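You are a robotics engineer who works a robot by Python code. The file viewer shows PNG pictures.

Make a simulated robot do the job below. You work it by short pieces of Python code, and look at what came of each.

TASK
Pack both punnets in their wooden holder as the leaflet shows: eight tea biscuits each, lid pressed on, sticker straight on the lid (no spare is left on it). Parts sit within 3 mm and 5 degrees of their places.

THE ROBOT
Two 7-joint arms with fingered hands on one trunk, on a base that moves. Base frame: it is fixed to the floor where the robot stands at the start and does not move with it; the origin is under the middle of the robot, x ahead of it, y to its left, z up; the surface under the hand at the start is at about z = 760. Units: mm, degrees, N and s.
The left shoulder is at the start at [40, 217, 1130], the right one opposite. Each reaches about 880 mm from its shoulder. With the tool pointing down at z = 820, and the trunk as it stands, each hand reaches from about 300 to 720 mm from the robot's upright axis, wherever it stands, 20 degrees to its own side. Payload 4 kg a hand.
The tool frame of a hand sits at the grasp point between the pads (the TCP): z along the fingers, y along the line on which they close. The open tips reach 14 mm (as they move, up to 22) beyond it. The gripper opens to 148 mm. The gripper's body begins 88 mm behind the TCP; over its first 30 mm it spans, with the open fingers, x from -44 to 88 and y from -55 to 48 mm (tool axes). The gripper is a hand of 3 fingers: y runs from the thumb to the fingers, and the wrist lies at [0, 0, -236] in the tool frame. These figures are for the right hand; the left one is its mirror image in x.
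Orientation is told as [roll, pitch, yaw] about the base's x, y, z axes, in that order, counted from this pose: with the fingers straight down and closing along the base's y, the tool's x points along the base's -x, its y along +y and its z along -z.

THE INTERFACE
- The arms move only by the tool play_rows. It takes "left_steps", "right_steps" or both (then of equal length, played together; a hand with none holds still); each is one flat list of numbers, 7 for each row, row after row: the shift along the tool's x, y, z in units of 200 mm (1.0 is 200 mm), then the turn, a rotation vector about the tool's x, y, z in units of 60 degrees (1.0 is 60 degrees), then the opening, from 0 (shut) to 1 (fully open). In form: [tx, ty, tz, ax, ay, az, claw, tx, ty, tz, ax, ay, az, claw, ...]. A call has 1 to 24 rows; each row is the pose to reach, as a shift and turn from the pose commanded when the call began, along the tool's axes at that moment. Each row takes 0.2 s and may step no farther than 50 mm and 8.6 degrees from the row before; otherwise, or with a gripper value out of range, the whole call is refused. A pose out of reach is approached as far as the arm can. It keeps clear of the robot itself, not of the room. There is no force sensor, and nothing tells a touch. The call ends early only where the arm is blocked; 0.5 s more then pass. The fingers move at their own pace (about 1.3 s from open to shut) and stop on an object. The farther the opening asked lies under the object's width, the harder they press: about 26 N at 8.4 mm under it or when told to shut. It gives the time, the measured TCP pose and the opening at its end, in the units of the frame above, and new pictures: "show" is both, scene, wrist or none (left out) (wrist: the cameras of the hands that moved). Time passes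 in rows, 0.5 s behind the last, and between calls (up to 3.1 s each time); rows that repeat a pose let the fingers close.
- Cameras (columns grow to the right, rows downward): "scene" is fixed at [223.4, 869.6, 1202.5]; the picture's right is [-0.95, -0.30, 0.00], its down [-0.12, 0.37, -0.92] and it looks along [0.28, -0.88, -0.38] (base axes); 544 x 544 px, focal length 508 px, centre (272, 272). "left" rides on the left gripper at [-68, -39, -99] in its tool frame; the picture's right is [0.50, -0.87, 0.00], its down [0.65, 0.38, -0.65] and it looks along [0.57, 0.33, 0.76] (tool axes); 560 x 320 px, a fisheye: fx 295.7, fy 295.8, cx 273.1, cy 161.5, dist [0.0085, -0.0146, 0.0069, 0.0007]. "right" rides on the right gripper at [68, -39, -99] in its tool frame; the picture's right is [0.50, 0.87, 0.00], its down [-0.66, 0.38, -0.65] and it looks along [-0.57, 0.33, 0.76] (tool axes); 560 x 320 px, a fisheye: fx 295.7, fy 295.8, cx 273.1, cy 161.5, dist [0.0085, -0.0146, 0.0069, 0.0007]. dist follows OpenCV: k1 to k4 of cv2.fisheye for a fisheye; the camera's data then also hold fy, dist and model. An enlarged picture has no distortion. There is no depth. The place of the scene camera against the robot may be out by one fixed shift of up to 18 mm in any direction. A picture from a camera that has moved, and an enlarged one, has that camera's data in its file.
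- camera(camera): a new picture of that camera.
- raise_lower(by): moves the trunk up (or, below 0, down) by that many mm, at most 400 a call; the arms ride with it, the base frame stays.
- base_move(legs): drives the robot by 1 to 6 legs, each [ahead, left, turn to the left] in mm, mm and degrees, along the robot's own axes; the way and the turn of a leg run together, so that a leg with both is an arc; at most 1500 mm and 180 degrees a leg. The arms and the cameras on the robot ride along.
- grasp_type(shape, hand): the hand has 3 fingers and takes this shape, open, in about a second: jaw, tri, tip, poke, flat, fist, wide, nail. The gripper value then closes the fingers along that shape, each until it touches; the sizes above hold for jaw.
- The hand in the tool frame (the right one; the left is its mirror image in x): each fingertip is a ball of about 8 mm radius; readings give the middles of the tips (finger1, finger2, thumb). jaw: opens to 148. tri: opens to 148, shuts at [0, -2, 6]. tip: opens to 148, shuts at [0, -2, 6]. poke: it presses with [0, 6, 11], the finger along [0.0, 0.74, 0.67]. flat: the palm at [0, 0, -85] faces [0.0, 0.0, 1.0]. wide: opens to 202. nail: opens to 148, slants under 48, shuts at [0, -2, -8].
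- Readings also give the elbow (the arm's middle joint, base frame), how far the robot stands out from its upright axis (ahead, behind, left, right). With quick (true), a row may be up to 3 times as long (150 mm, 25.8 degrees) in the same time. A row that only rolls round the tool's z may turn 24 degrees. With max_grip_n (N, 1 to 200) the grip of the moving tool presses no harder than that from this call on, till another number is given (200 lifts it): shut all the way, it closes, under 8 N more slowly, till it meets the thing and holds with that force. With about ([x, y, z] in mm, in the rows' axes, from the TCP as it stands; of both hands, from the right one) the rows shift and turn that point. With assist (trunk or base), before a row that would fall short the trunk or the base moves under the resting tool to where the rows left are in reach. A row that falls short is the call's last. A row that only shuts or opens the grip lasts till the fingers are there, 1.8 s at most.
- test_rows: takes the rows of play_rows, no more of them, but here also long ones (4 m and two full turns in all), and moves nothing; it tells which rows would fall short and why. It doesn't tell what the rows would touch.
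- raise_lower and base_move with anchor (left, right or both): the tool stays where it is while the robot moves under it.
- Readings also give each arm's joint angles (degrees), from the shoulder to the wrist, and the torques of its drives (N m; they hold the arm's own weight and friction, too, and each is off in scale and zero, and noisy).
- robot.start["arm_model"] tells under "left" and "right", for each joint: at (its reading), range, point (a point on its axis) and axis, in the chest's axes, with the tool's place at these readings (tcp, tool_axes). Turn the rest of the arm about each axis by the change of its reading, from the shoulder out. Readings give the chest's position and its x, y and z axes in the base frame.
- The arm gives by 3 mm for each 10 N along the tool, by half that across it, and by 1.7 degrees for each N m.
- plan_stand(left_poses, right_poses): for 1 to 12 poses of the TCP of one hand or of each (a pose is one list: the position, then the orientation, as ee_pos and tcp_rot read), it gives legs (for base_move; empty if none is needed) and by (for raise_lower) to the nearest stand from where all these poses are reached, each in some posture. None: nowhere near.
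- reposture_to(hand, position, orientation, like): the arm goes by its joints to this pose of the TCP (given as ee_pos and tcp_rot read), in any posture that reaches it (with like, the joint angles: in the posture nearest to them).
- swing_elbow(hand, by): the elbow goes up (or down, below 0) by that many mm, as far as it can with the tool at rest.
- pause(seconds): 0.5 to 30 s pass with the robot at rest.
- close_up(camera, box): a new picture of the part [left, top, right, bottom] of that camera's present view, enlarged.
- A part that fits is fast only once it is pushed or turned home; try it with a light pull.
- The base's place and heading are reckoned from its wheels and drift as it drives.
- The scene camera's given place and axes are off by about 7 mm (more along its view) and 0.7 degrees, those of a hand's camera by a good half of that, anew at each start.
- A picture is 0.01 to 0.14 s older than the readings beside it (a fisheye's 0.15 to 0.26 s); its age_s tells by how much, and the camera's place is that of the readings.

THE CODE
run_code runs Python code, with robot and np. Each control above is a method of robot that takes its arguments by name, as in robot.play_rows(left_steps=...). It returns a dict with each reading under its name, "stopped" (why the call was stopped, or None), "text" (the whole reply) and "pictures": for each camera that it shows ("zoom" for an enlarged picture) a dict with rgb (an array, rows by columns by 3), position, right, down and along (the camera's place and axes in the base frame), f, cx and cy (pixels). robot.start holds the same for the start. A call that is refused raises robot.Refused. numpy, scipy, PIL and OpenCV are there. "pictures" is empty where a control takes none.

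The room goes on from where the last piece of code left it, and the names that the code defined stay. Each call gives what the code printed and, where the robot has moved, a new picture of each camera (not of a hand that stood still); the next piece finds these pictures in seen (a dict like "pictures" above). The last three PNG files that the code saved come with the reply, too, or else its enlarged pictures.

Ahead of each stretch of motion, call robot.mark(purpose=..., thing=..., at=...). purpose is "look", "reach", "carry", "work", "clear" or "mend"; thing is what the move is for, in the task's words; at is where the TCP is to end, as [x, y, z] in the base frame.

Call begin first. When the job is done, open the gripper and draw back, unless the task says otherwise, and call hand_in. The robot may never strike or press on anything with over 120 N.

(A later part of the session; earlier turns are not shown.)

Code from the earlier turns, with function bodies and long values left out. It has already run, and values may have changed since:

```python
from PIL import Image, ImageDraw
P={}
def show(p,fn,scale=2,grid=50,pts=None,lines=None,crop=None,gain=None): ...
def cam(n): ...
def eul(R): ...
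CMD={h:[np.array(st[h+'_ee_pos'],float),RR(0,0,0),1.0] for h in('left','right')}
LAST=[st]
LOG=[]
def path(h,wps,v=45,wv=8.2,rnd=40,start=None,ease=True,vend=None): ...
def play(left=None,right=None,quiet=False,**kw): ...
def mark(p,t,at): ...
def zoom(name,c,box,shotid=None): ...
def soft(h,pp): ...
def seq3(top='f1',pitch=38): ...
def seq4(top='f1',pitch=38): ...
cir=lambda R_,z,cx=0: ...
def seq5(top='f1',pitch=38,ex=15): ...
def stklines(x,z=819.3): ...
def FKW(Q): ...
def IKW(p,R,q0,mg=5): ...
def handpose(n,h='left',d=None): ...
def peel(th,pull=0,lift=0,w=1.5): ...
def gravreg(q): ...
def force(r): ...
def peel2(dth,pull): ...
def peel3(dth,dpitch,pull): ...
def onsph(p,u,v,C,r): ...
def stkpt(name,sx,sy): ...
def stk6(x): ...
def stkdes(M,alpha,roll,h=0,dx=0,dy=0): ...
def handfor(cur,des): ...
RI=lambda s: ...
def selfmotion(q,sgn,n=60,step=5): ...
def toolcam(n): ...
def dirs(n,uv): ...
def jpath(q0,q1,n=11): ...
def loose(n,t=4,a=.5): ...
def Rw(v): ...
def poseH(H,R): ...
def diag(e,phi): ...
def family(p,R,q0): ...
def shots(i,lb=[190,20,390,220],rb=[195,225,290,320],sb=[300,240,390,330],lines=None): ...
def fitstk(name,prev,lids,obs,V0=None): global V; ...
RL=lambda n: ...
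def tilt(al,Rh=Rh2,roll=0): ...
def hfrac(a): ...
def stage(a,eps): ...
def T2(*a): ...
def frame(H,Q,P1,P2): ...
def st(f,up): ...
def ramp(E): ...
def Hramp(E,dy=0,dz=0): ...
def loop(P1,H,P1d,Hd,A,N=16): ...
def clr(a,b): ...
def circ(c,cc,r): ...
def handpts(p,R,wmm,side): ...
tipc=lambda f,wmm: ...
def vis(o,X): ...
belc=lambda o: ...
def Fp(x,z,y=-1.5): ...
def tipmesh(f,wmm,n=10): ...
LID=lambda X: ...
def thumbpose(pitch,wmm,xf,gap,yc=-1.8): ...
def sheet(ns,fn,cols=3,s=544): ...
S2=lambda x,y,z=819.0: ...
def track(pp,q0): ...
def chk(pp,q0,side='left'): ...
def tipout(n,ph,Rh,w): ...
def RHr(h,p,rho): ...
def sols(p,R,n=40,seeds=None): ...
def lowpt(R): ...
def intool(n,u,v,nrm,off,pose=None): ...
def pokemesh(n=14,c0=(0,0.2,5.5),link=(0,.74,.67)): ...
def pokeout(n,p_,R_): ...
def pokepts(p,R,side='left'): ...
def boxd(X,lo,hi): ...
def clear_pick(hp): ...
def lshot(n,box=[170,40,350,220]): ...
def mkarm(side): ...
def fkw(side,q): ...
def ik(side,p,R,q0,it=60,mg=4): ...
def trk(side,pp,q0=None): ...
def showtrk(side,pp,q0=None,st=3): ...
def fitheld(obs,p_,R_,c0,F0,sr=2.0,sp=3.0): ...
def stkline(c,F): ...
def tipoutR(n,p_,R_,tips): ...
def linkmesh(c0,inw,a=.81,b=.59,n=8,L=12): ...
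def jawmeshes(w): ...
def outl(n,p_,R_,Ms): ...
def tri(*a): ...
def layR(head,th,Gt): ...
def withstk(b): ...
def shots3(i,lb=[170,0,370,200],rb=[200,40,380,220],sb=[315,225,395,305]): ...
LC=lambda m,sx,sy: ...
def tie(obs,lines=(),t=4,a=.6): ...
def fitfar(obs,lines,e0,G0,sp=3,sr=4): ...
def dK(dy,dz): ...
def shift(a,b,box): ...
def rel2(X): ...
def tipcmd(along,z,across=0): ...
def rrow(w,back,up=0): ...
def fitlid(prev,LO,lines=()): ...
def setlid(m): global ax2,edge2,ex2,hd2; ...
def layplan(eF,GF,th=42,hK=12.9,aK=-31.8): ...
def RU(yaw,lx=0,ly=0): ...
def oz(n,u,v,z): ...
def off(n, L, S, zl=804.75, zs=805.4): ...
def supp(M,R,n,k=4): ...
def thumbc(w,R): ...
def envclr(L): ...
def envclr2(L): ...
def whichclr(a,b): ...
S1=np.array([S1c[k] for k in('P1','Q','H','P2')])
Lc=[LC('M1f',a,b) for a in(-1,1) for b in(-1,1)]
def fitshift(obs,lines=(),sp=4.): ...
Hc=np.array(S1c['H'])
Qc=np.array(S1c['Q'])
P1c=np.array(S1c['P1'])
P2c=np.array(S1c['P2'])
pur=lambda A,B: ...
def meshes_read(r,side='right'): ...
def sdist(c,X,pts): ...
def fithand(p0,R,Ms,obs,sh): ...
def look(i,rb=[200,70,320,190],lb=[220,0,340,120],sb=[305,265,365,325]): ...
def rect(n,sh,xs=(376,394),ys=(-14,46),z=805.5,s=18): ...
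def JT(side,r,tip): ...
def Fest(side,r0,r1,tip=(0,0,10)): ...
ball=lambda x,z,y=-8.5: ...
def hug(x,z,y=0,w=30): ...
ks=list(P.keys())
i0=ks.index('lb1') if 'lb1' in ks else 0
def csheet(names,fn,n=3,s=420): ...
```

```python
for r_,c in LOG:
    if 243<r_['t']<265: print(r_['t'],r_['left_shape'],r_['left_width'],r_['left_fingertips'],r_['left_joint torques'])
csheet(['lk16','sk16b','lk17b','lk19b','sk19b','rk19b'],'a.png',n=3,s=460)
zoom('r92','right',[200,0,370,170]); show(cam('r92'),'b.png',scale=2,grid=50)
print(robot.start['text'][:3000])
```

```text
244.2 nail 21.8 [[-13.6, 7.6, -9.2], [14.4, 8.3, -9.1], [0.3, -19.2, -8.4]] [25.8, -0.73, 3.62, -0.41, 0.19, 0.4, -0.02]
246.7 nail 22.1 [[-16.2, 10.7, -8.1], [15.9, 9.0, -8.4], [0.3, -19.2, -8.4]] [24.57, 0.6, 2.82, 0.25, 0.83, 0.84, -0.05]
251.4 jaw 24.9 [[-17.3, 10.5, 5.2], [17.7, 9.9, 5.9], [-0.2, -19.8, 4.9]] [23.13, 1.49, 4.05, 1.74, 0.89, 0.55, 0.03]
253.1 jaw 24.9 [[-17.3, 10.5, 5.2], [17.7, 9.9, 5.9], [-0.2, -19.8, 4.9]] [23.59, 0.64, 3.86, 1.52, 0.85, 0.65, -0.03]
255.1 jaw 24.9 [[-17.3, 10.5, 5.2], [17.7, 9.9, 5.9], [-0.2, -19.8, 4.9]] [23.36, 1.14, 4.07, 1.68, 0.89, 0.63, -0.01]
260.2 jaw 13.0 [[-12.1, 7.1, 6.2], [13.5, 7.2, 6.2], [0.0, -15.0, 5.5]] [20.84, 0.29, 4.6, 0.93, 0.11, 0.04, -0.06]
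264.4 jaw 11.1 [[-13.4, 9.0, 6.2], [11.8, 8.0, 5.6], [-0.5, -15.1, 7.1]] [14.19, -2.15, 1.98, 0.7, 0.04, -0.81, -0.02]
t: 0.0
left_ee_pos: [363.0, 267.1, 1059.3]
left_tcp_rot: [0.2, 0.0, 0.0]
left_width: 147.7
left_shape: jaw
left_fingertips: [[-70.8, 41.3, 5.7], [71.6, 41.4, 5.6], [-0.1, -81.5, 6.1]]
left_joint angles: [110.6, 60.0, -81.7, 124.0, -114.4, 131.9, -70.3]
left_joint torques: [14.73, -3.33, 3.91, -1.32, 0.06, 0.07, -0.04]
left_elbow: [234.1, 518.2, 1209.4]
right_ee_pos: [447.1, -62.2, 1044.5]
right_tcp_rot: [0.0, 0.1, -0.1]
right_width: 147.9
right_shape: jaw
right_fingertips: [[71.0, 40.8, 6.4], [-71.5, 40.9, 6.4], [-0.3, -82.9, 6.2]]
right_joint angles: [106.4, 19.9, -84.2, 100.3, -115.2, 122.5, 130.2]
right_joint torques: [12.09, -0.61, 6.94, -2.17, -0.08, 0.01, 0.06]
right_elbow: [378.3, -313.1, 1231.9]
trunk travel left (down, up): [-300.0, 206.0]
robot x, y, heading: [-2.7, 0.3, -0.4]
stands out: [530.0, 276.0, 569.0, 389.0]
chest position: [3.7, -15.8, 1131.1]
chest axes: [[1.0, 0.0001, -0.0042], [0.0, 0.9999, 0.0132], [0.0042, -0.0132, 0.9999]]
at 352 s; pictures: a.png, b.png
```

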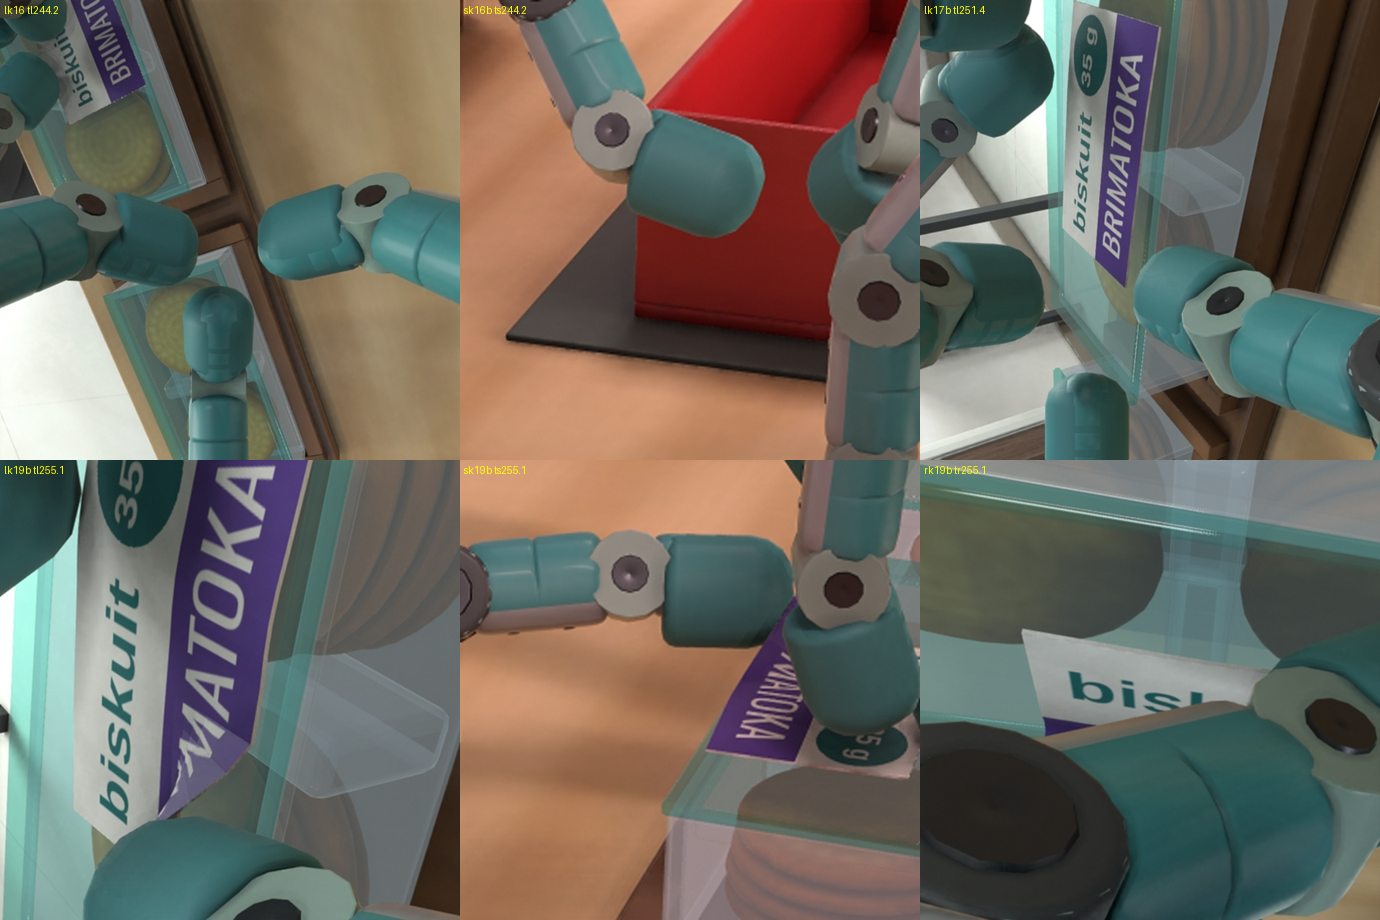

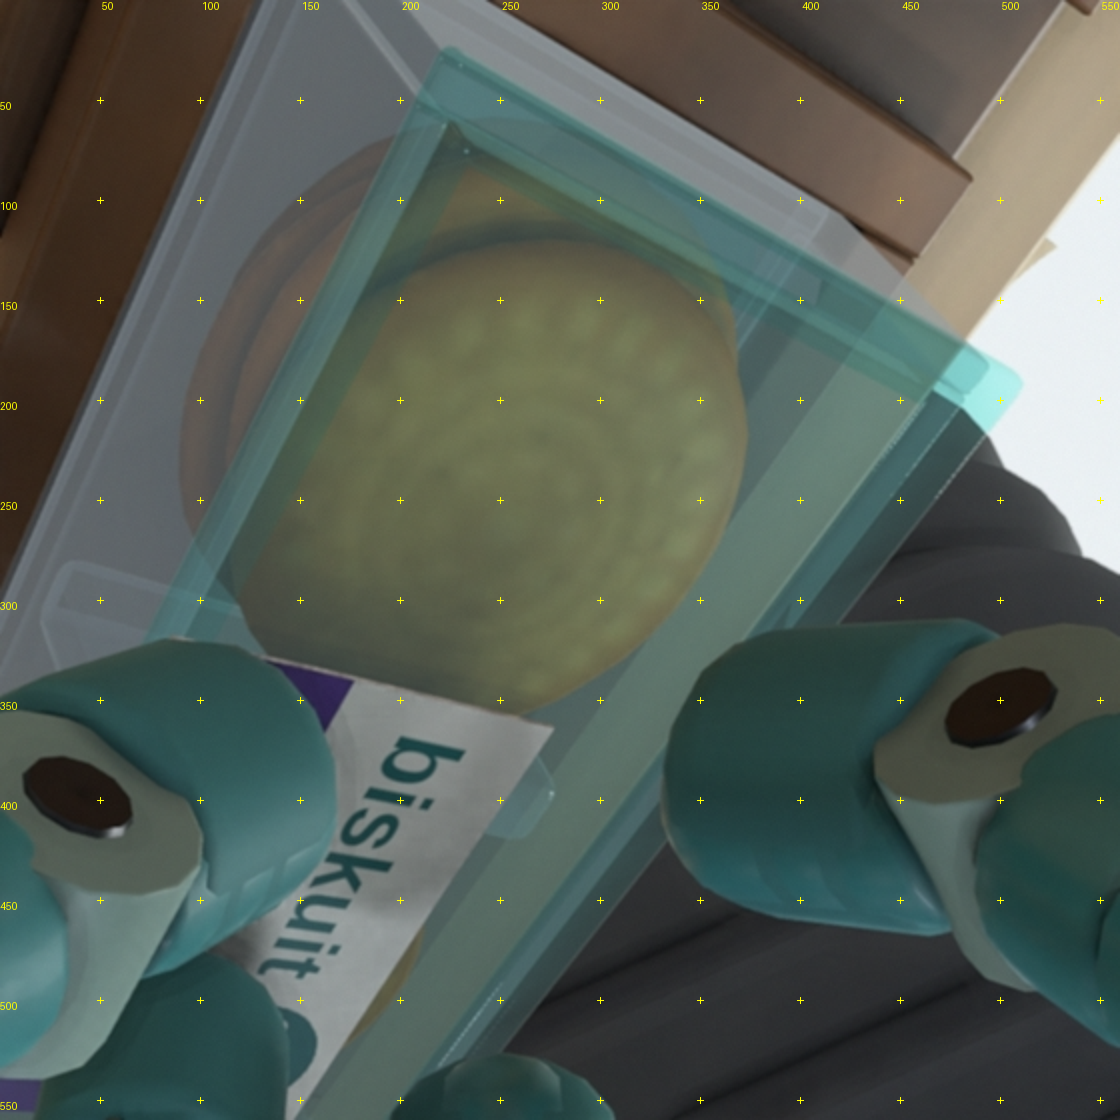

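```python
LK=np.array([0,.74,.67]); LK/=np.linalg.norm(LK); BK=np.array([0,-LK[2],LK[1]]); CC=np.array([0,.2,5.5])+2.2*BK-.2*LK
pl,Rl=handpose('l91'); d91=fitshift([('l91',pur(Hc,P2c)*0+Hc,0,0)][:0],[('l91',Hc,Qc,338,575),('l91',Hc,Qc,190,1115),('l91',P1c,P2c,578,685),('l91',P1c,P2c,517,918)]); print('left TCP',pl-d91)
Lnow=pokepts(pl-d91,Rl)
def rubR(h,p,al):
    from scipy.optimize import brentq
    f=lambda rho:(RHr(h,p,rho)@LK)@np.array([np.cos(np.radians(al)),0,-np.sin(np.radians(al))])*0+(RHr(h,p,rho)@LK)[0]+np.tan(np.radians(al))*(RHr(h,p,rho)@LK)[2]
    rho=brentq(f,-60,60); return RHr(h,p,rho),rho
def rubP(R,s,x=384.7,y=-8,z=805.3):
    lk=R@LK; return np.array([x+10.1,y,z])+lk*s-R@CC
res=[]
for h in range(60,141,10):
  for p in (55,60,65,70,75,80,85):
    try: R,rho=rubR(h,p,3)
    except Exception: continue
    p_=rubP(R,13); A=pokepts(p_,R,'right'); B=pokepts(p_+[-9,0,0],R,'right'); C_=pokepts(p_+[-16,-8,18],R,'right')
    e=min(envclr2(A[12:]),envclr2(B[12:])); lk=R@LK
    q,err,_=ik('right',p_,R,LAST[0]['right_joint angles'],it=150)
    res.append((h,p,round(rho),round(e),round(np.degrees(np.arcsin(-lk[2]))),round(abs(R[0,0]),2),[int(clr(Lnow,X)) for X in(A,B,C_)],q.round(0).astype(int),round(err,1)))
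for r_ in res:
    if r_[3]>-3: print(*r_)
```

```text
shift [-1.02 -0.02  0.33] res mm [-0.46  0.44  0.1  -0.12]
left TCP [379.08  32.08 814.86]
60 75 -26 -1 55 0.99 [5, 5, 20] [  92    9 -112   96 -101   62  -63] 0.0
60 80 -28 2 51 1.0 [2, 2, 17] [  94    6 -114   95 -102   66  -64] 0.0
60 85 -31 6 46 1.0 [-1, 0, 14] [  96    2 -115   93 -103   69  -66] 0.0
70 75 -18 -1 56 1.0 [6, 6, 20] [  91    8 -112   93  -98   65  -70] 0.0
70 80 -20 3 51 1.0 [2, 2, 18] [  94    5 -113   93 -100   67  -69] 0.0
70 85 -21 7 47 1.0 [0, 0, 14] [  95    2 -115   92 -102   70  -68] 0.0
80 75 -11 0 57 1.0 [6, 6, 20] [  91    7 -111   90  -96   68  -77] 0.0
80 80 -11 3 52 1.0 [3, 3, 18] [  93    5 -113   91  -98   69  -74] 0.0
80 85 -12 7 47 1.0 [0, 0, 14] [  95    2 -115   91 -101   71  -71] 0.0
90 70 -4 -2 62 1.0 [10, 10, 22] [  88    8 -108   85  -90   71  -89] 0.0
90 75 -3 1 57 1.0 [7, 6, 20] [  91    6 -111   87  -94   71  -83] 0.0
90 80 -3 4 52 1.0 [3, 3, 18] [  93    4 -113   89  -97   71  -78] 0.0
90 85 -3 7 47 1.0 [0, 0, 14] [  95    1 -115   90 -100   72  -73] 0.0
100 70 3 -1 62 0.99 [10, 10, 22] [  88    6 -109   81  -89   76  -96] 0.0
100 75 4 2 57 0.99 [7, 6, 20] [  91    4 -111   84  -92   74  -89] 0.0
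100 80 5 5 52 1.0 [3, 2, 17] [  93    3 -113   87  -96   73  -82] 0.0
100 85 6 8 47 1.0 [0, 0, 14] [  95    1 -115   89  -99   73  -75] 0.0
110 70 9 0 62 0.98 [10, 9, 22] [  89    3 -110   77  -88   80 -103] 0.0
110 75 11 3 57 0.99 [6, 6, 20] [  91    3 -111   81  -91   78  -94] 0.0
110 80 13 6 52 0.99 [3, 2, 17] [  93    2 -113   85  -95   76  -85] 0.0
110 85 15 8 47 1.0 [0, 0, 14] [  95    0 -115   88  -99   74  -77] 0.0
120 65 12 -1 66 0.94 [7, 11, 23] [  87    0 -110   68  -85   89 -119] 0.0
120 70 16 2 61 0.96 [4, 9, 21] [  89    0 -111   73  -88   85 -108] 0.0
120 75 19 5 56 0.98 [2, 5, 19] [  91    1 -112   78  -91   81  -98] 0.0
120 80 22 7 51 0.99 [1, 2, 16] [  93    0 -113   83  -94   78  -88] 0.0
120 85 25 9 47 0.99 [0, -1, 13] [  95    0 -115   87  -98   75  -78] 0.0
130 65 18 0 65 0.91 [-2, 1, 20] [  88   -4 -112   63  -85   94 -125] 0.0
130 70 23 4 60 0.94 [-3, 1, 20] [  90   -2 -112   70  -88   88 -113] 0.0
130 75 27 6 55 0.96 [-3, 1, 18] [  92   -1 -113   76  -91   84 -102] 0.0
130 80 31 8 51 0.98 [-2, 1, 16] [  93   -1 -114   82  -94   79  -91] 0.0
130 85 34 9 46 0.99 [-1, -1, 13] [  95   -1 -115   87  -98   76  -79] 0.0
140 60 19 -2 69 0.83 [-11, -7, 10] [  87  -10 -116   51  -85  105 -145] 0.0
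140 65 25 2 63 0.88 [-11, -7, 11] [  89   -7 -115   59  -86   98 -130] 0.0
140 70 30 6 58 0.92 [-10, -5, 12] [  90   -5 -114   67  -88   91 -117] 0.0
140 75 35 8 54 0.95 [-8, -3, 15] [  92   -3 -114   74  -91   86 -104] 0.0
140 80 39 9 49 0.98 [-6, 0, 15] [  94   -2 -115   80  -94   81  -92] 0.0
140 85 44 10 46 0.99 [-3, -1, 13] [  95   -2 -116   86  -98   77  -80] 0.0
at 352 s; pictures: none, as the robot has not moved
```

```python
RB,rho=rubR(100,75,3); lk=RB@LK; print(rho,lk,eul(RB))
BR=np.array([-1.5,0.5,-1.0])
pS=rubP(RB,13)-BR; print(pS)
ppR=path('right',[(np.array([375,-22,846.]),RU(105,18,-4),30),(np.array([396,-32,852.]),RU(150,6,-12),30),(pS+[8,-14,44],RB,30)],v=20,wv=8)
print([round(clr(Lnow,handpts(y[0],y[1],30,'right'))) for y in ppR]); showtrk('right',ppR,st=4)
mark('mend','sticker 1',pS)
r=play(right=ppR)
r=robot.grasp_type(shape='poke',hand='right'); LAST[0]=r; print(r['right_fingertips'],r['right_width'],r['stopped'])
CMD['right'][2]=0
ppR=soft('right',path('right',[(pS+[8,-5,20],RB,0),(pS+[4.5,0,0],RB,0)],v=14,wv=8))
print([round(clr(Lnow,pokepts(y[0]+BR,y[1],'right'))) for y in ppR])
r=play(right=ppR); LOG0=r
look('93',lb=[220,0,380,160],rb=[170,30,370,230])
```

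```text
3.917461167190653 [ 0.04 -0.54 -0.84] [ -14.97   -1.01 -173.78]
[397.33 -18.69 801.77]
[14, 18, 21, 23, 24, 24, 22, 20, 18, 15, 13, 11, 10, 10, 10]
0 [368  -9 836] [  98  -10 -118   73  -91  100   -5] e0.0 elb [ 230 -127 1166] wr [ 458  -12 1054]
4 [381 -24 847] [  98   -2 -113   80  -92   91  -27] e0.0 elb [ 202 -168 1172] wr [ 435  -47 1076]
8 [395 -31 850] [  96    3 -109   82  -92   85  -55] e0.0 elb [ 180 -195 1162] wr [ 420  -79 1080]
12 [403 -33 847] [  94    5 -108   82  -91   81  -85] e0.0 elb [ 173 -202 1154] wr [ 416  -89 1075]
14 [405 -33 846] [  94    5 -107   82  -91   81  -93] e0.0 elb [ 172 -204 1151] wr [ 416  -93 1073]
right t 355.2 pos [403.8, -35.7, 844.9] err [-1.53 -3.01 -0.87] rot [-14.9, -0.8, -173.8] w 30.5 tips [[20.6, 11.7, 5.5], [-19.9, 12.4, 6.0], [0.3, -23.2, 5.6]] q [94.0, 5.1, -108.1, 82.2, -91.6, 80.7, -92.9] elb [167.8, -204.4, 1149.9]
[[14.9, 8.1, -31.3], [-15.2, 9.8, -31.1], [-0.6, 1.4, 5.9]] 0.1 None
[28, 20, 14, 10, 9, 8, 8]
right t 358.5 pos [401.2, -20.8, 801.7] err [-0.63 -2.11 -0.07] rot [-14.8, -1.0, -174.0] w 0.1 tips [[15.7, 9.2, -32.0], [-16.5, 10.4, -32.1], [-0.3, 0.3, 5.8]] q [89.7, 3.8, -109.7, 82.2, -94.3, 76.7, -89.6] elb [173.4, -201.3, 1115.1]
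at 358 s; pictures: scene, right, a.png, b.png, c.png
```

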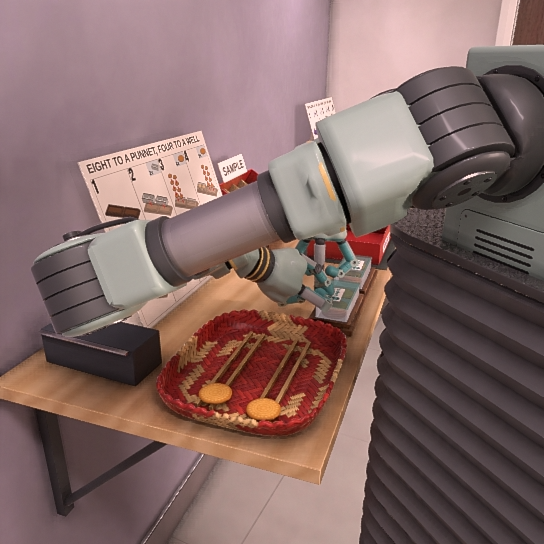

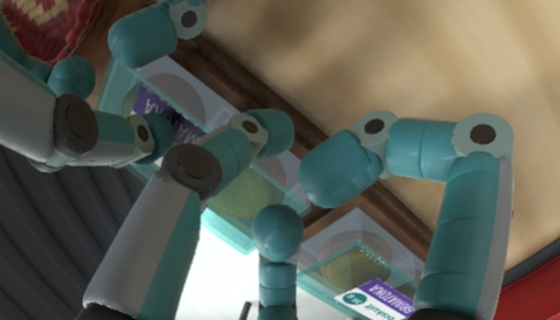

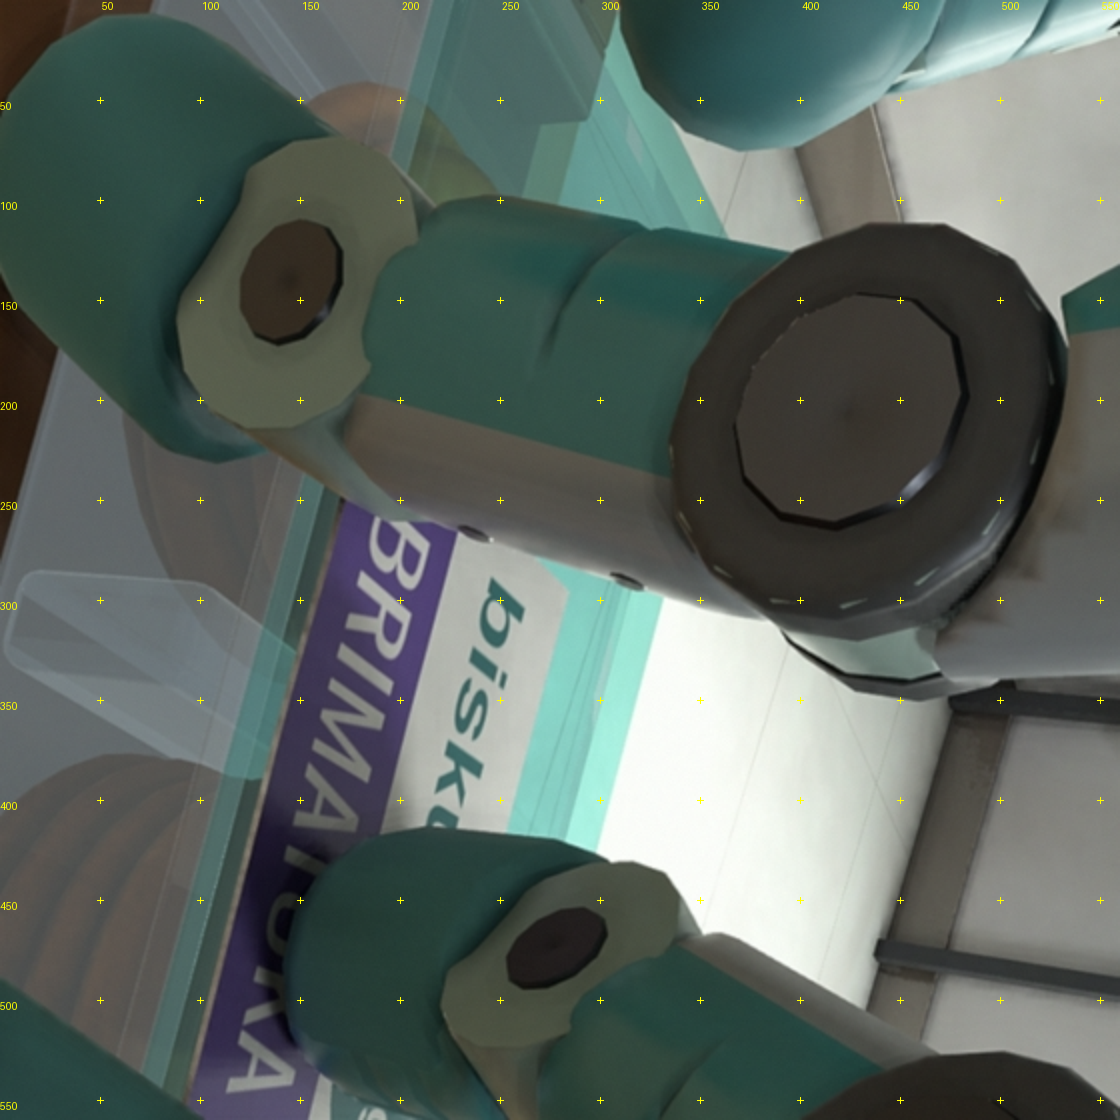

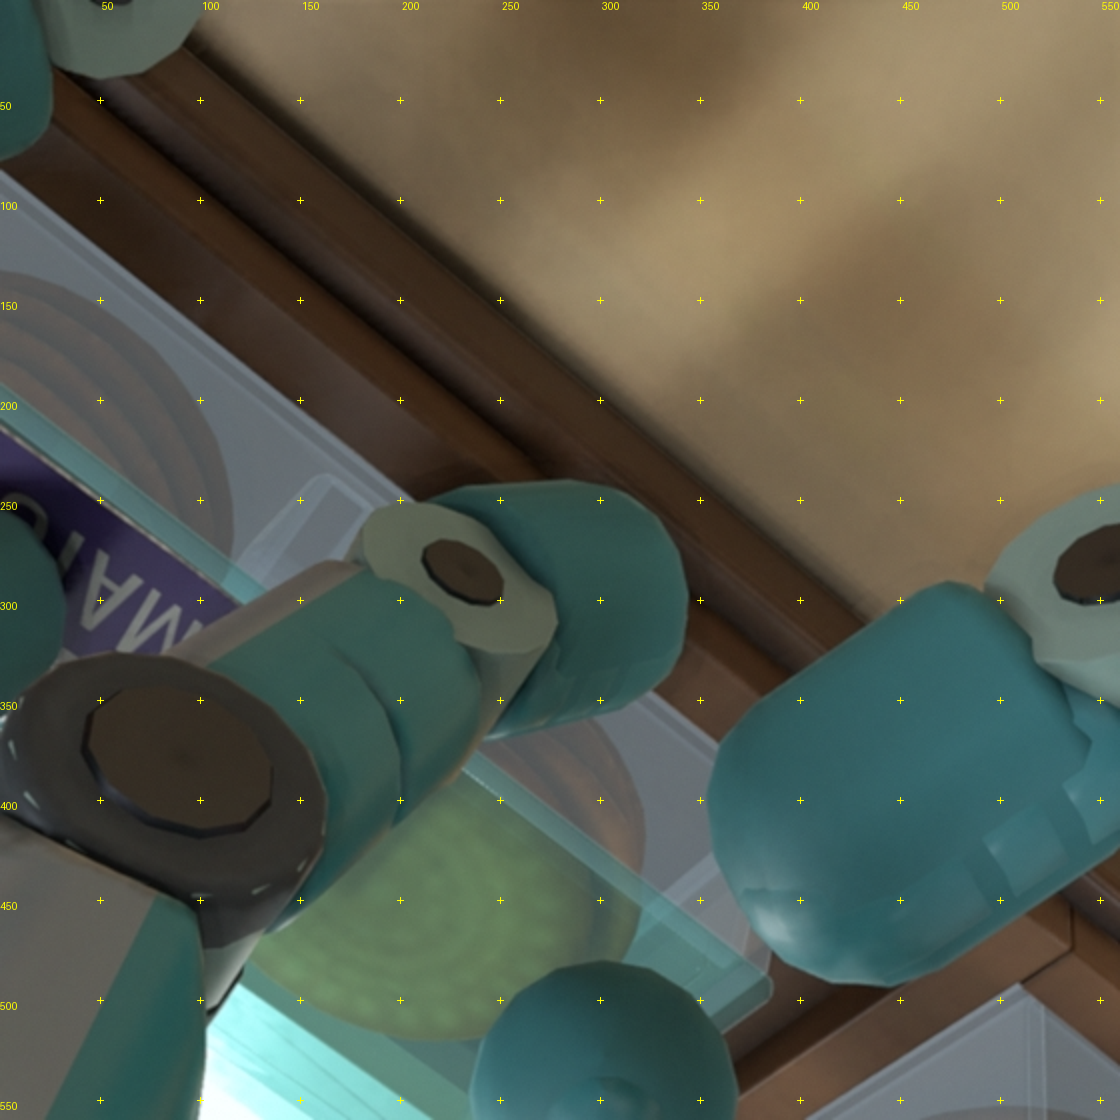

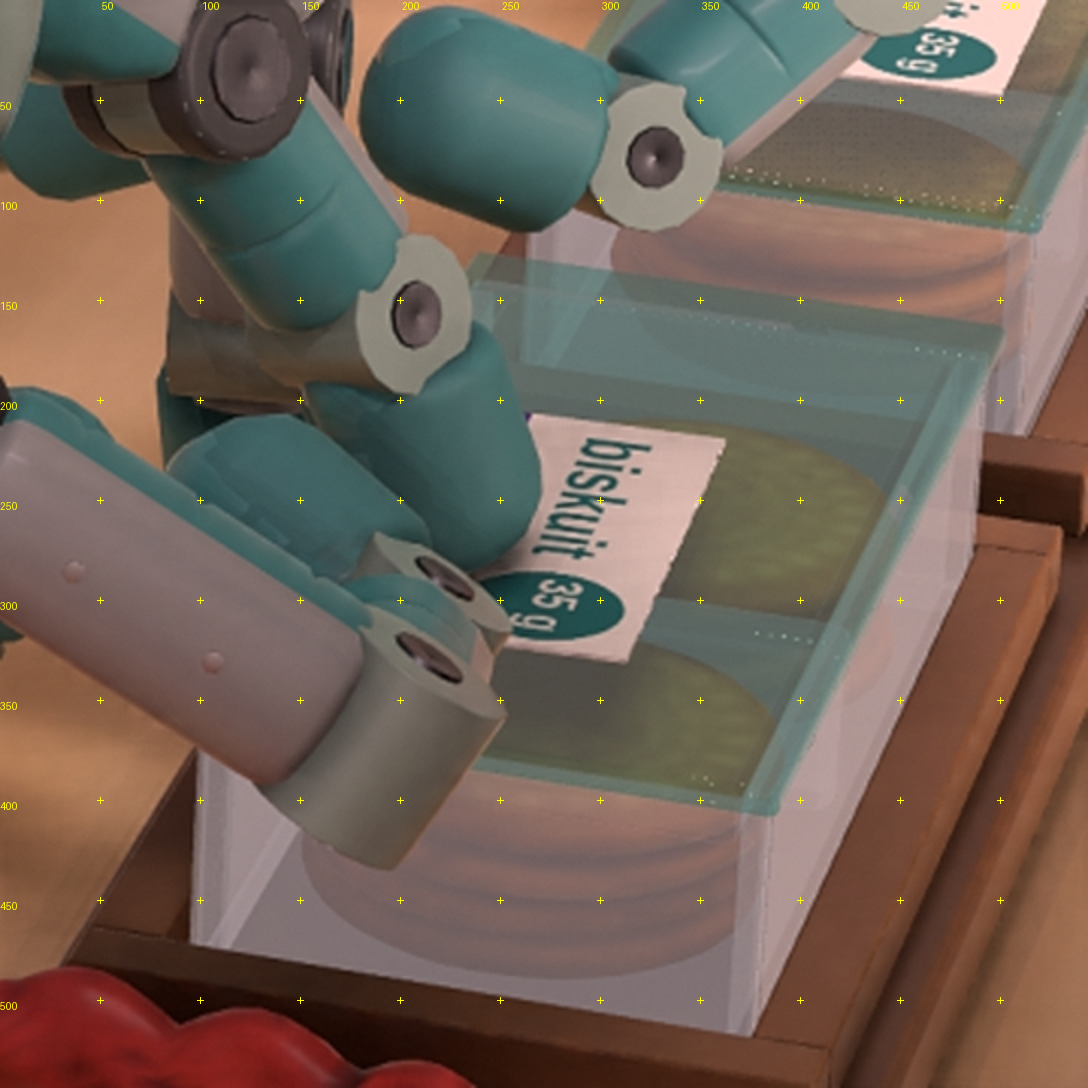

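```python
zoom('r94','right',[85,40,215,170]); zoom('r95','right',[190,150,330,290]); zoom('l94','left',[205,0,345,140])
for n,fn in [('r94','a.png'),('r95','b.png'),('l94','c.png')]: show(cam(n),fn,scale=2,grid=50,pts=np.r_[S1,Lc])
```

```text
at 358 s; pictures: a.png, b.png, c.png
```

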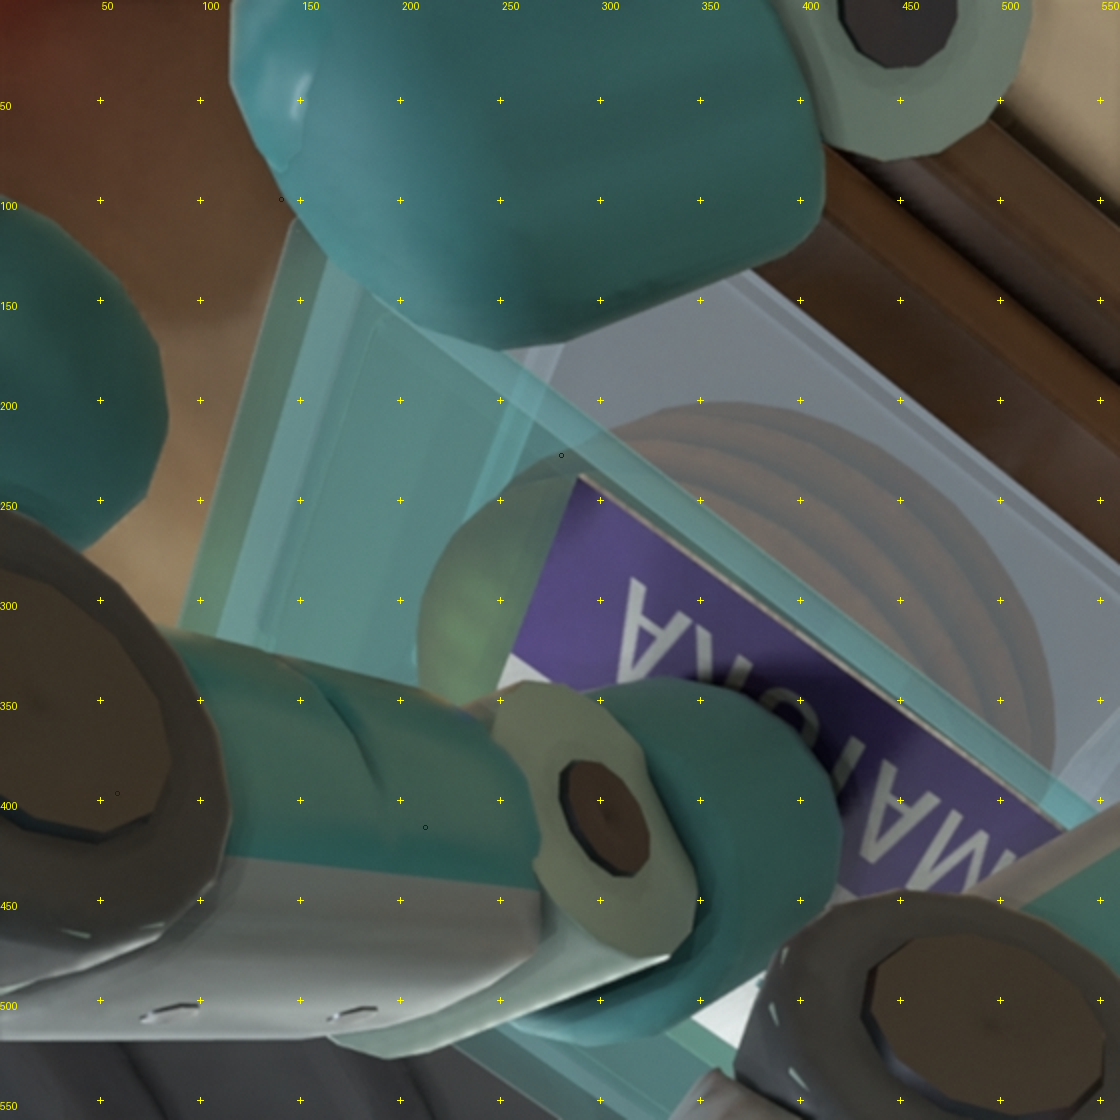

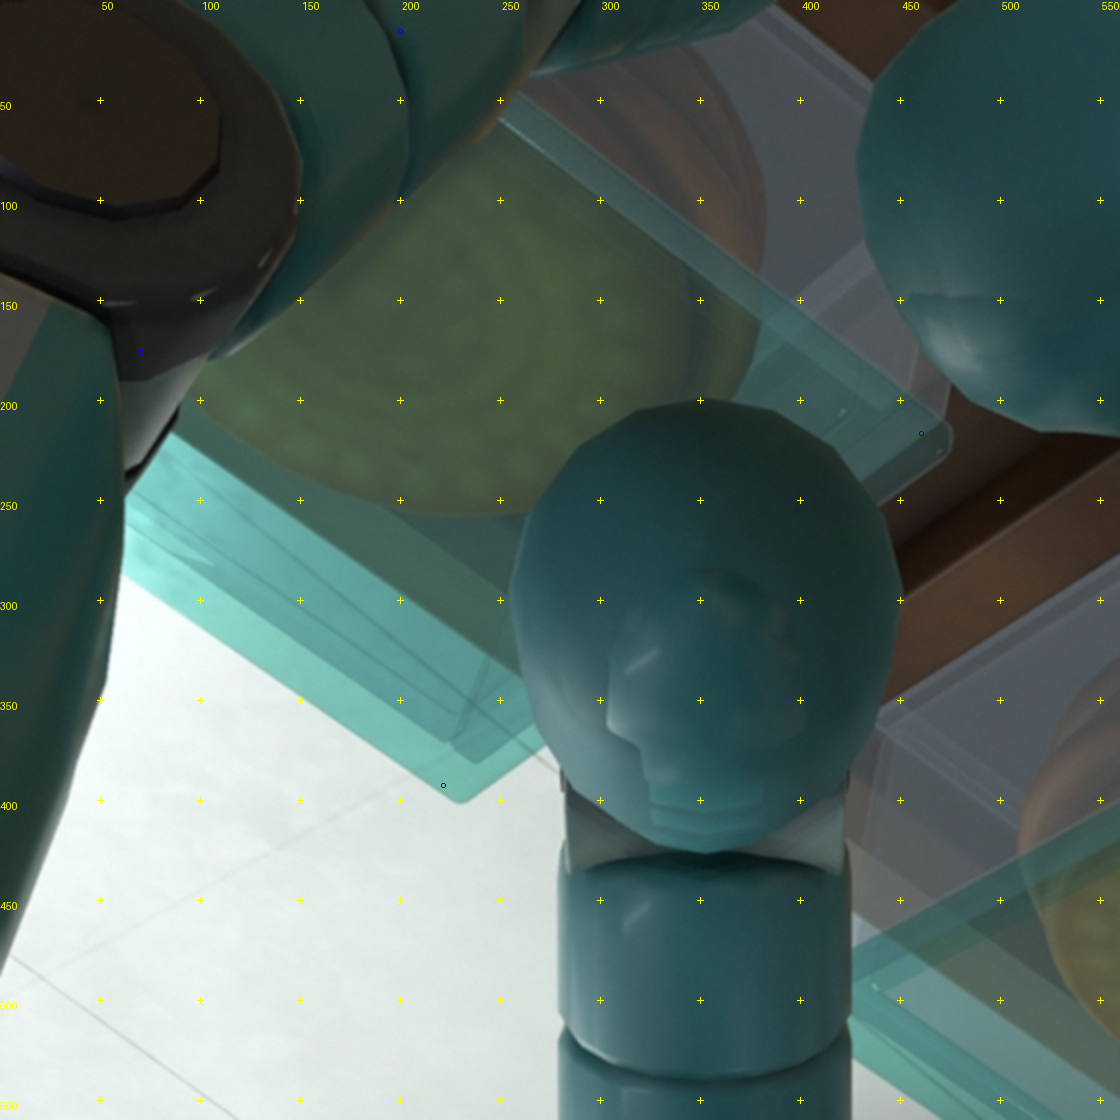

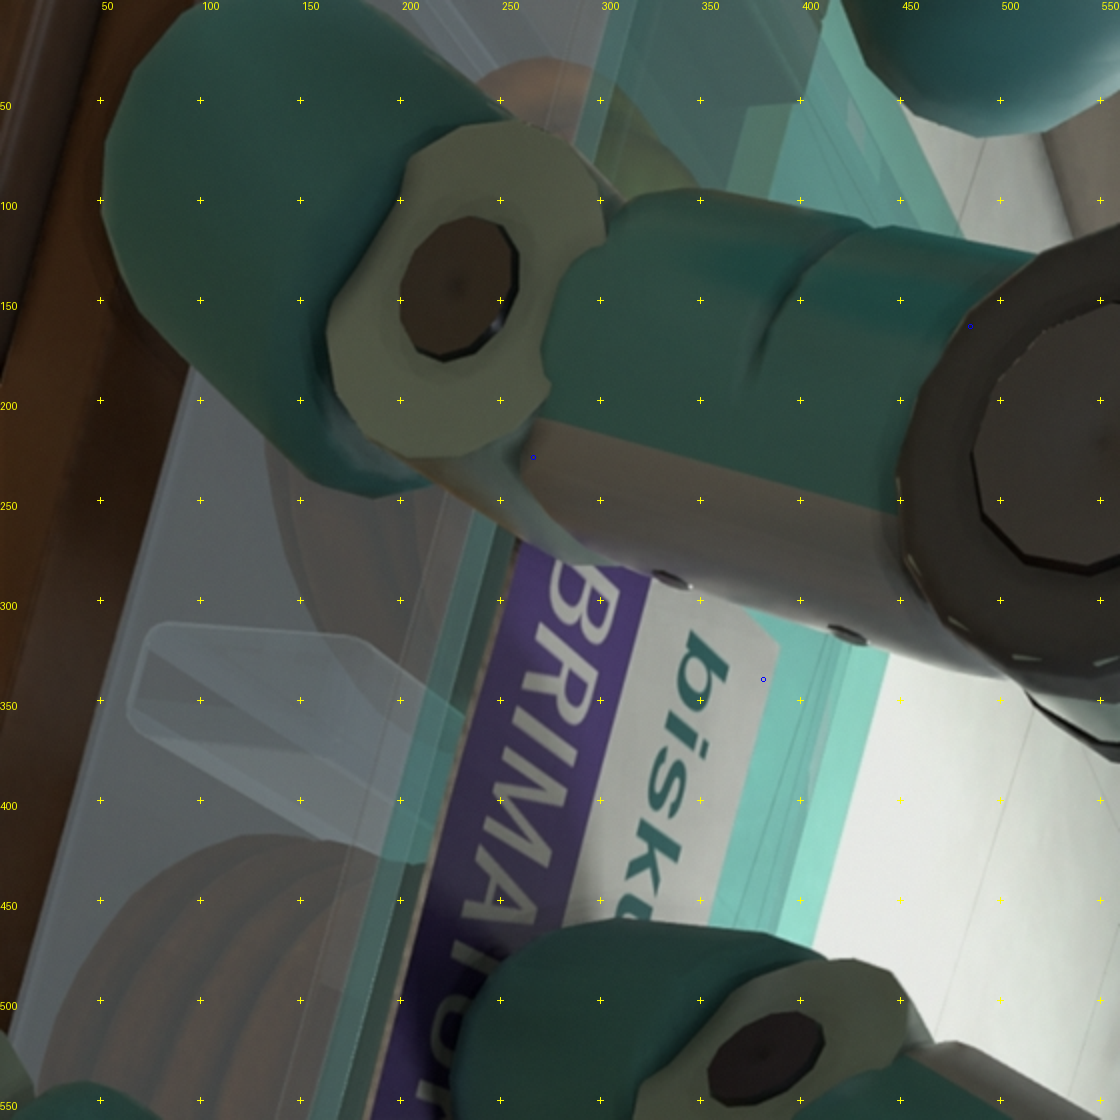

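```python
dR=fitshift([('r94',Qc,580,478),('r94',pur(Qc,P1c),511,653),('r95',LC('M1f',-1,-1),461,806),('r95',LC('M1f',1,-1),945,453),('r94',LC('M1f',1,1),293,224)],[('r94',Hc,Qc,1062,832)])
zoom('l95','left',[215,100,335,220]); 
dL=fitshift([('l94',P2c,779,646)],[('l94',Hc,Qc,520,545),('l94',Hc,Qc,371,1115),('l94',P1c,P2c,708,920),('l94',pur(Hc,P2c),pur(Qc,P1c),651,580),('l94',pur(Hc,P2c),pur(Qc,P1c),562,922)])
pr,Rr=handpose('r94','right',np.zeros(6)); pr=pr-dR; print(pr,eul(Rr))
TM=linkmesh(np.array([0,.2,5.5]),[0,1,0],.74,.67,L=15)
obs=[('l93',0,[(5,100),(60,42),(145,14),(215,48),(325,125),(30,320),(160,435)]),('r93',0,[(570,480),(655,520),(688,600),(670,672),(600,712),(500,487)])]
pr2=fithand(pr,Rr,[TM],obs,{'r':dR,'l':dL})
c_=pr2+Rr@CC; lk_=Rr@LK; s_=(805.3-c_[2])/-lk_[2]; ct=c_-lk_*s_
print('c',c_,'s',s_,'axis at sticker level',ct,'gap',ct[0]-10.1-384.7,'bias',pr2-CMD['right'][0])
show(cam('l93'),'a.png',lines=outl('l93',pr2+dL,Rr,[TM]),pts=S1+dL); show(cam('r93'),'b.png',lines=outl('r93',pr2+dR,Rr,[TM]),pts=S1+dR); show(cam('s93'),'c.png',lines=outl('s93',pr2,Rr,[TM]),pts=S1)
```

```text
shift [ 0.12 -1.79  0.92] res mm [-0.16 -0.07 -0.01  0.15 -0.19  0.03 -0.17  0.35  0.35 -0.24 -0.21]
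shift [ 0.78 -2.34  0.82] res mm [-0.14 -0.03 -0.27  0.24 -0.09 -0.1   0.19]
[396.11 -19.64 801.2 ] [ -15.     -1.4  -174.36]
dx [ 3.39  0.43 -0.29] res [ 1.4  0.5  1.2 -1.   1.3  1.7 -1.2  0.6 -2.1 -1.8 -0.2 -0.6 -0.7]
c [399.02 -16.05 794.52] s 12.82899124454393 axis at sticker level [398.6  -9.1 805.3] gap 3.8005608753830984 bias [-2.34 -0.52 -0.86]
at 358 s; pictures: a.png, b.png, c.png
```

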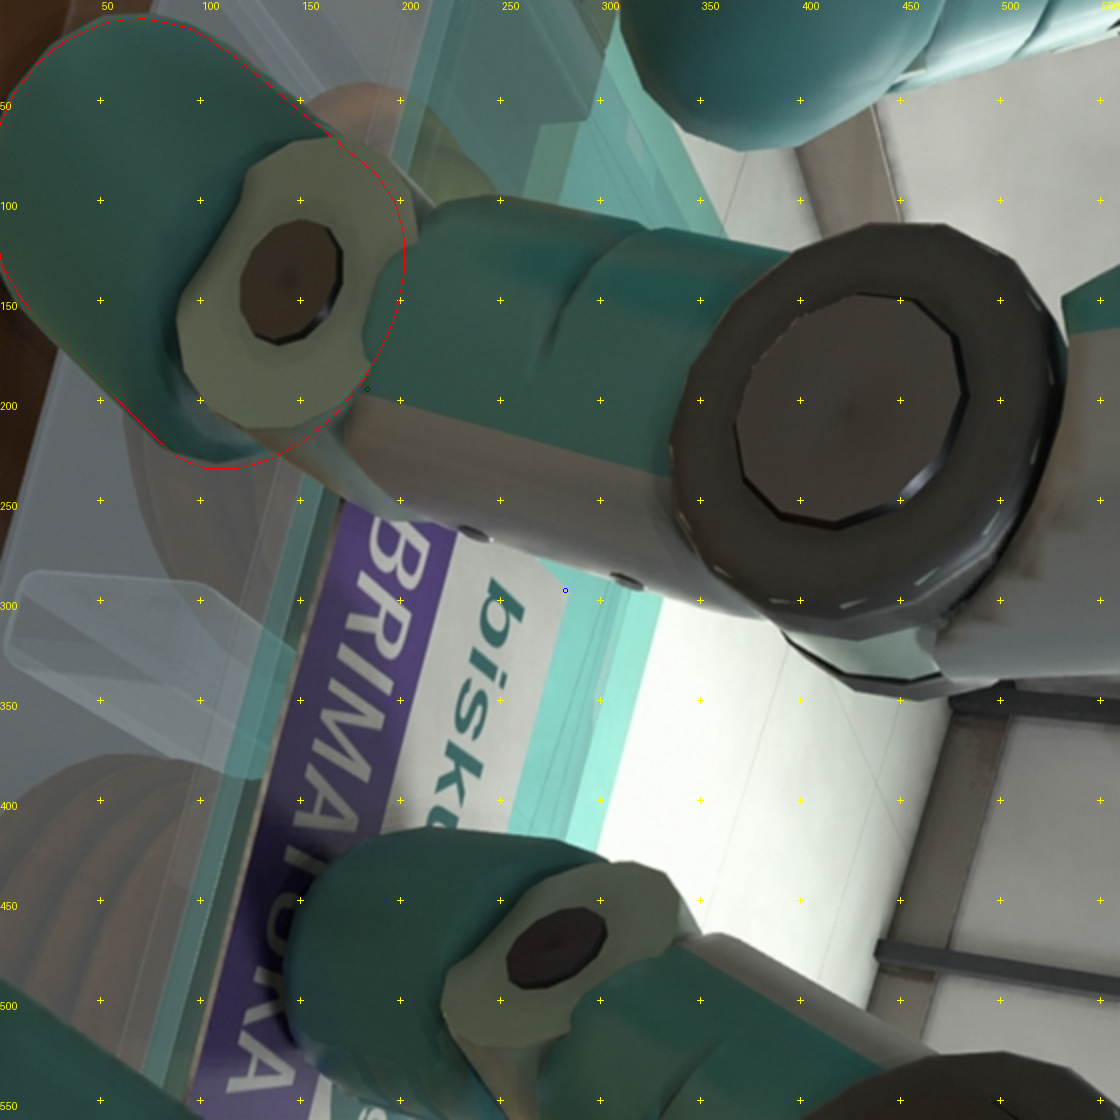

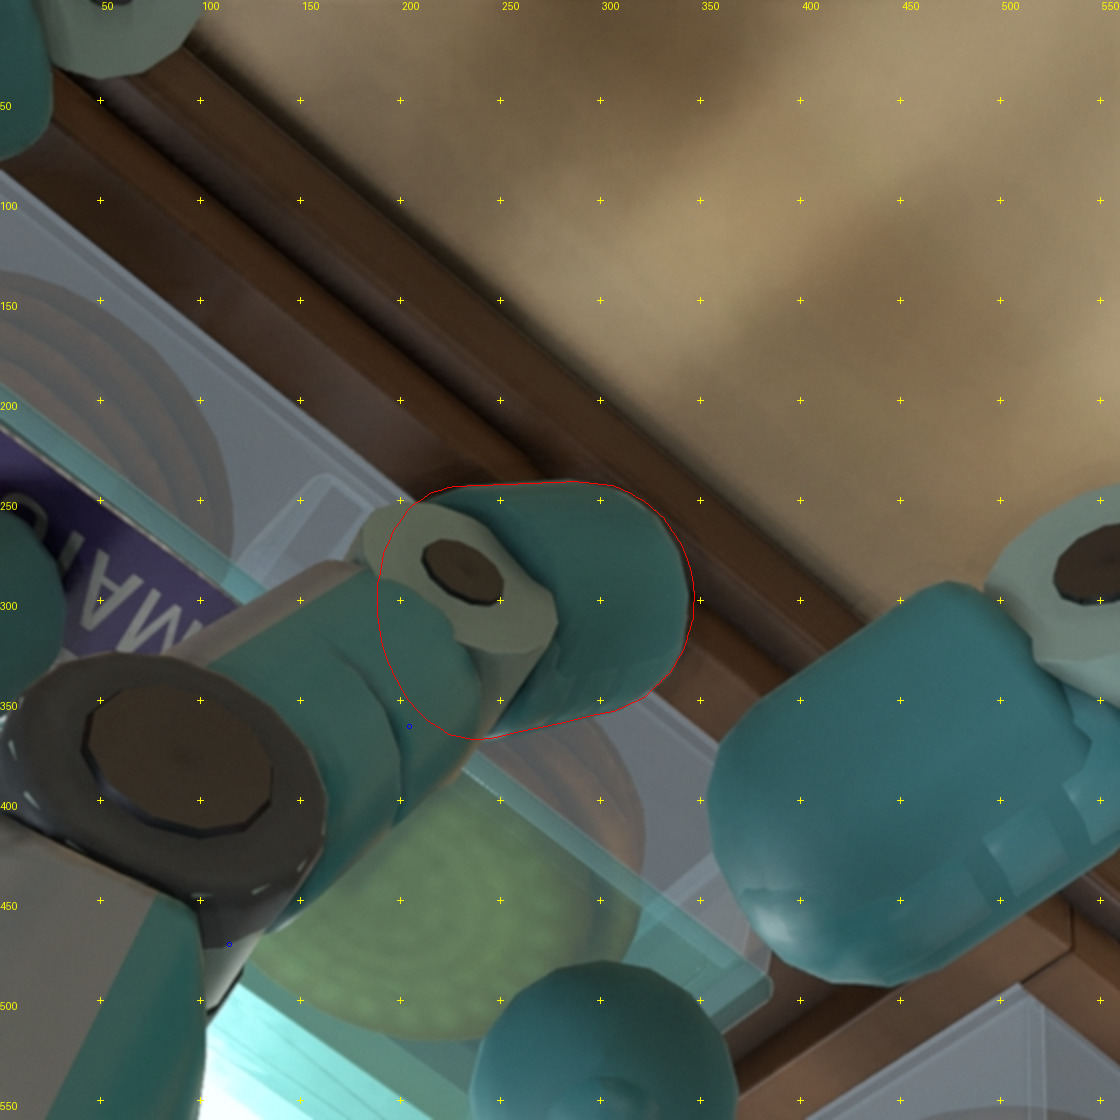

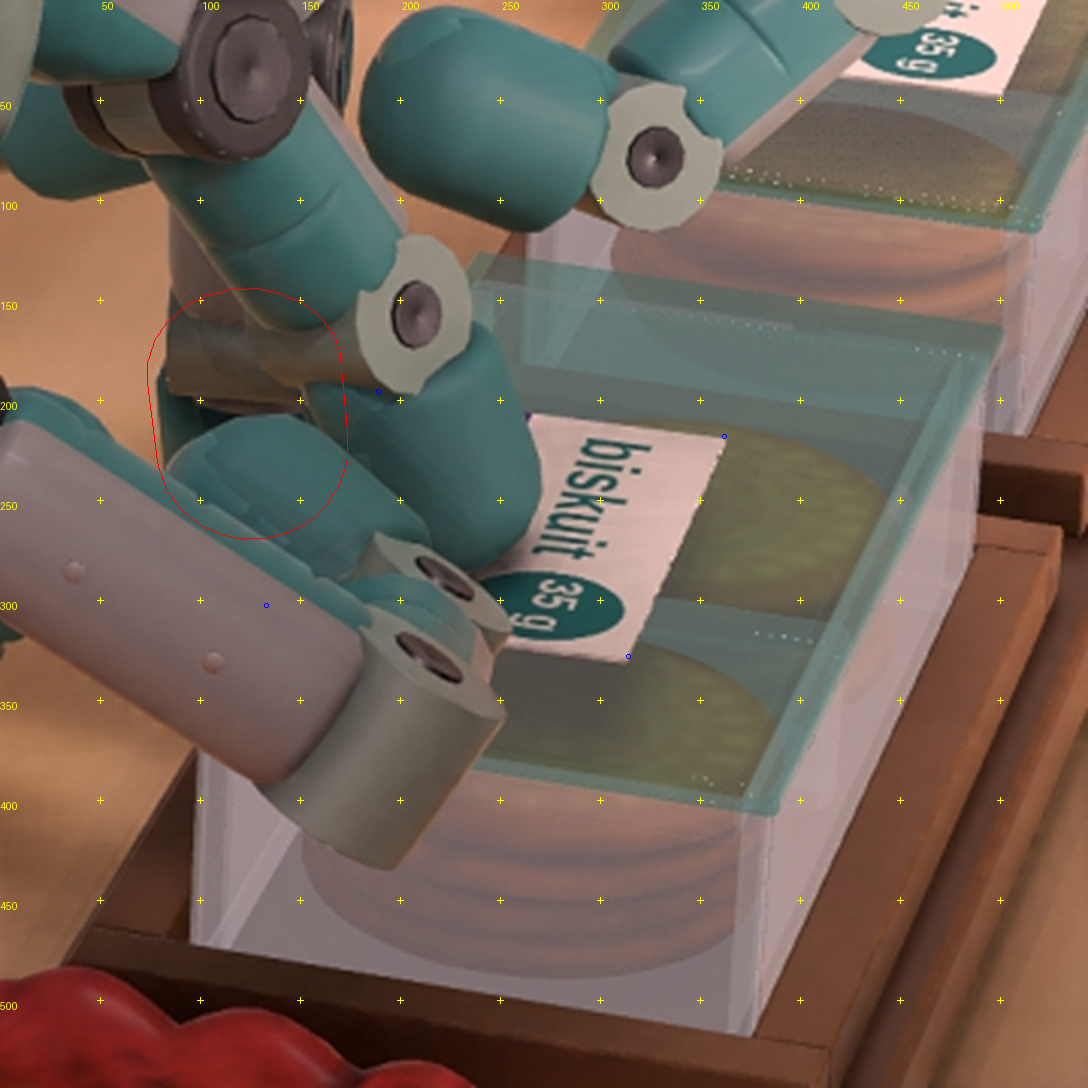

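```python
pB=CMD['right'][0].copy()+[-3.3,1.5,1.0]   # just touching
ppR=[(pB+[1,0,0],RB,0),(pB+[-4,0,0],RB,0),(pB+[-10,0,0],RB,0),(pB+[-14,0,0],RB,0)]
mark('mend','sticker 1',ppR[-1][0])
r=play(right=ppR)
LREF=[x for x,_ in LOG if abs(x['t']-342.1)<.05][0]
print('left F',Fest('left',LREF,r,(0,6,11))[0],r['left_fingertips'][2],'right F',Fest('right',LOG0,r,(0,0,0)))
look('96',lb=[220,0,360,140],rb=[130,60,330,260])
```

```text
right t 359.6 pos [391.7, -20.1, 803.5] err [ 7.17 -2.91  0.73] rot [-14.4, -0.3, -174.0] w 0.1 tips [[15.7, 9.2, -32.0], [-16.5, 10.4, -32.1], [-0.3, 0.3, 5.8]] q [90.2, 5.7, -109.7, 86.5, -95.6, 75.1, -86.2] elb [164.4, -208.6, 1124.2]
left F [-4.9 -2.6 26.1] [-0.3, -2.3, 7.5] right F (array([12.8,  0.6,  0.7]), array([-1.97,  1.21, -4.11,  3.91,  1.2 ,  2.54, -0.08]), array([-3.21,  1.2 , -3.63,  3.01,  1.23,  2.6 ,  0.  ]))
at 360 s; pictures: scene, right, a.png, b.png, c.png
```

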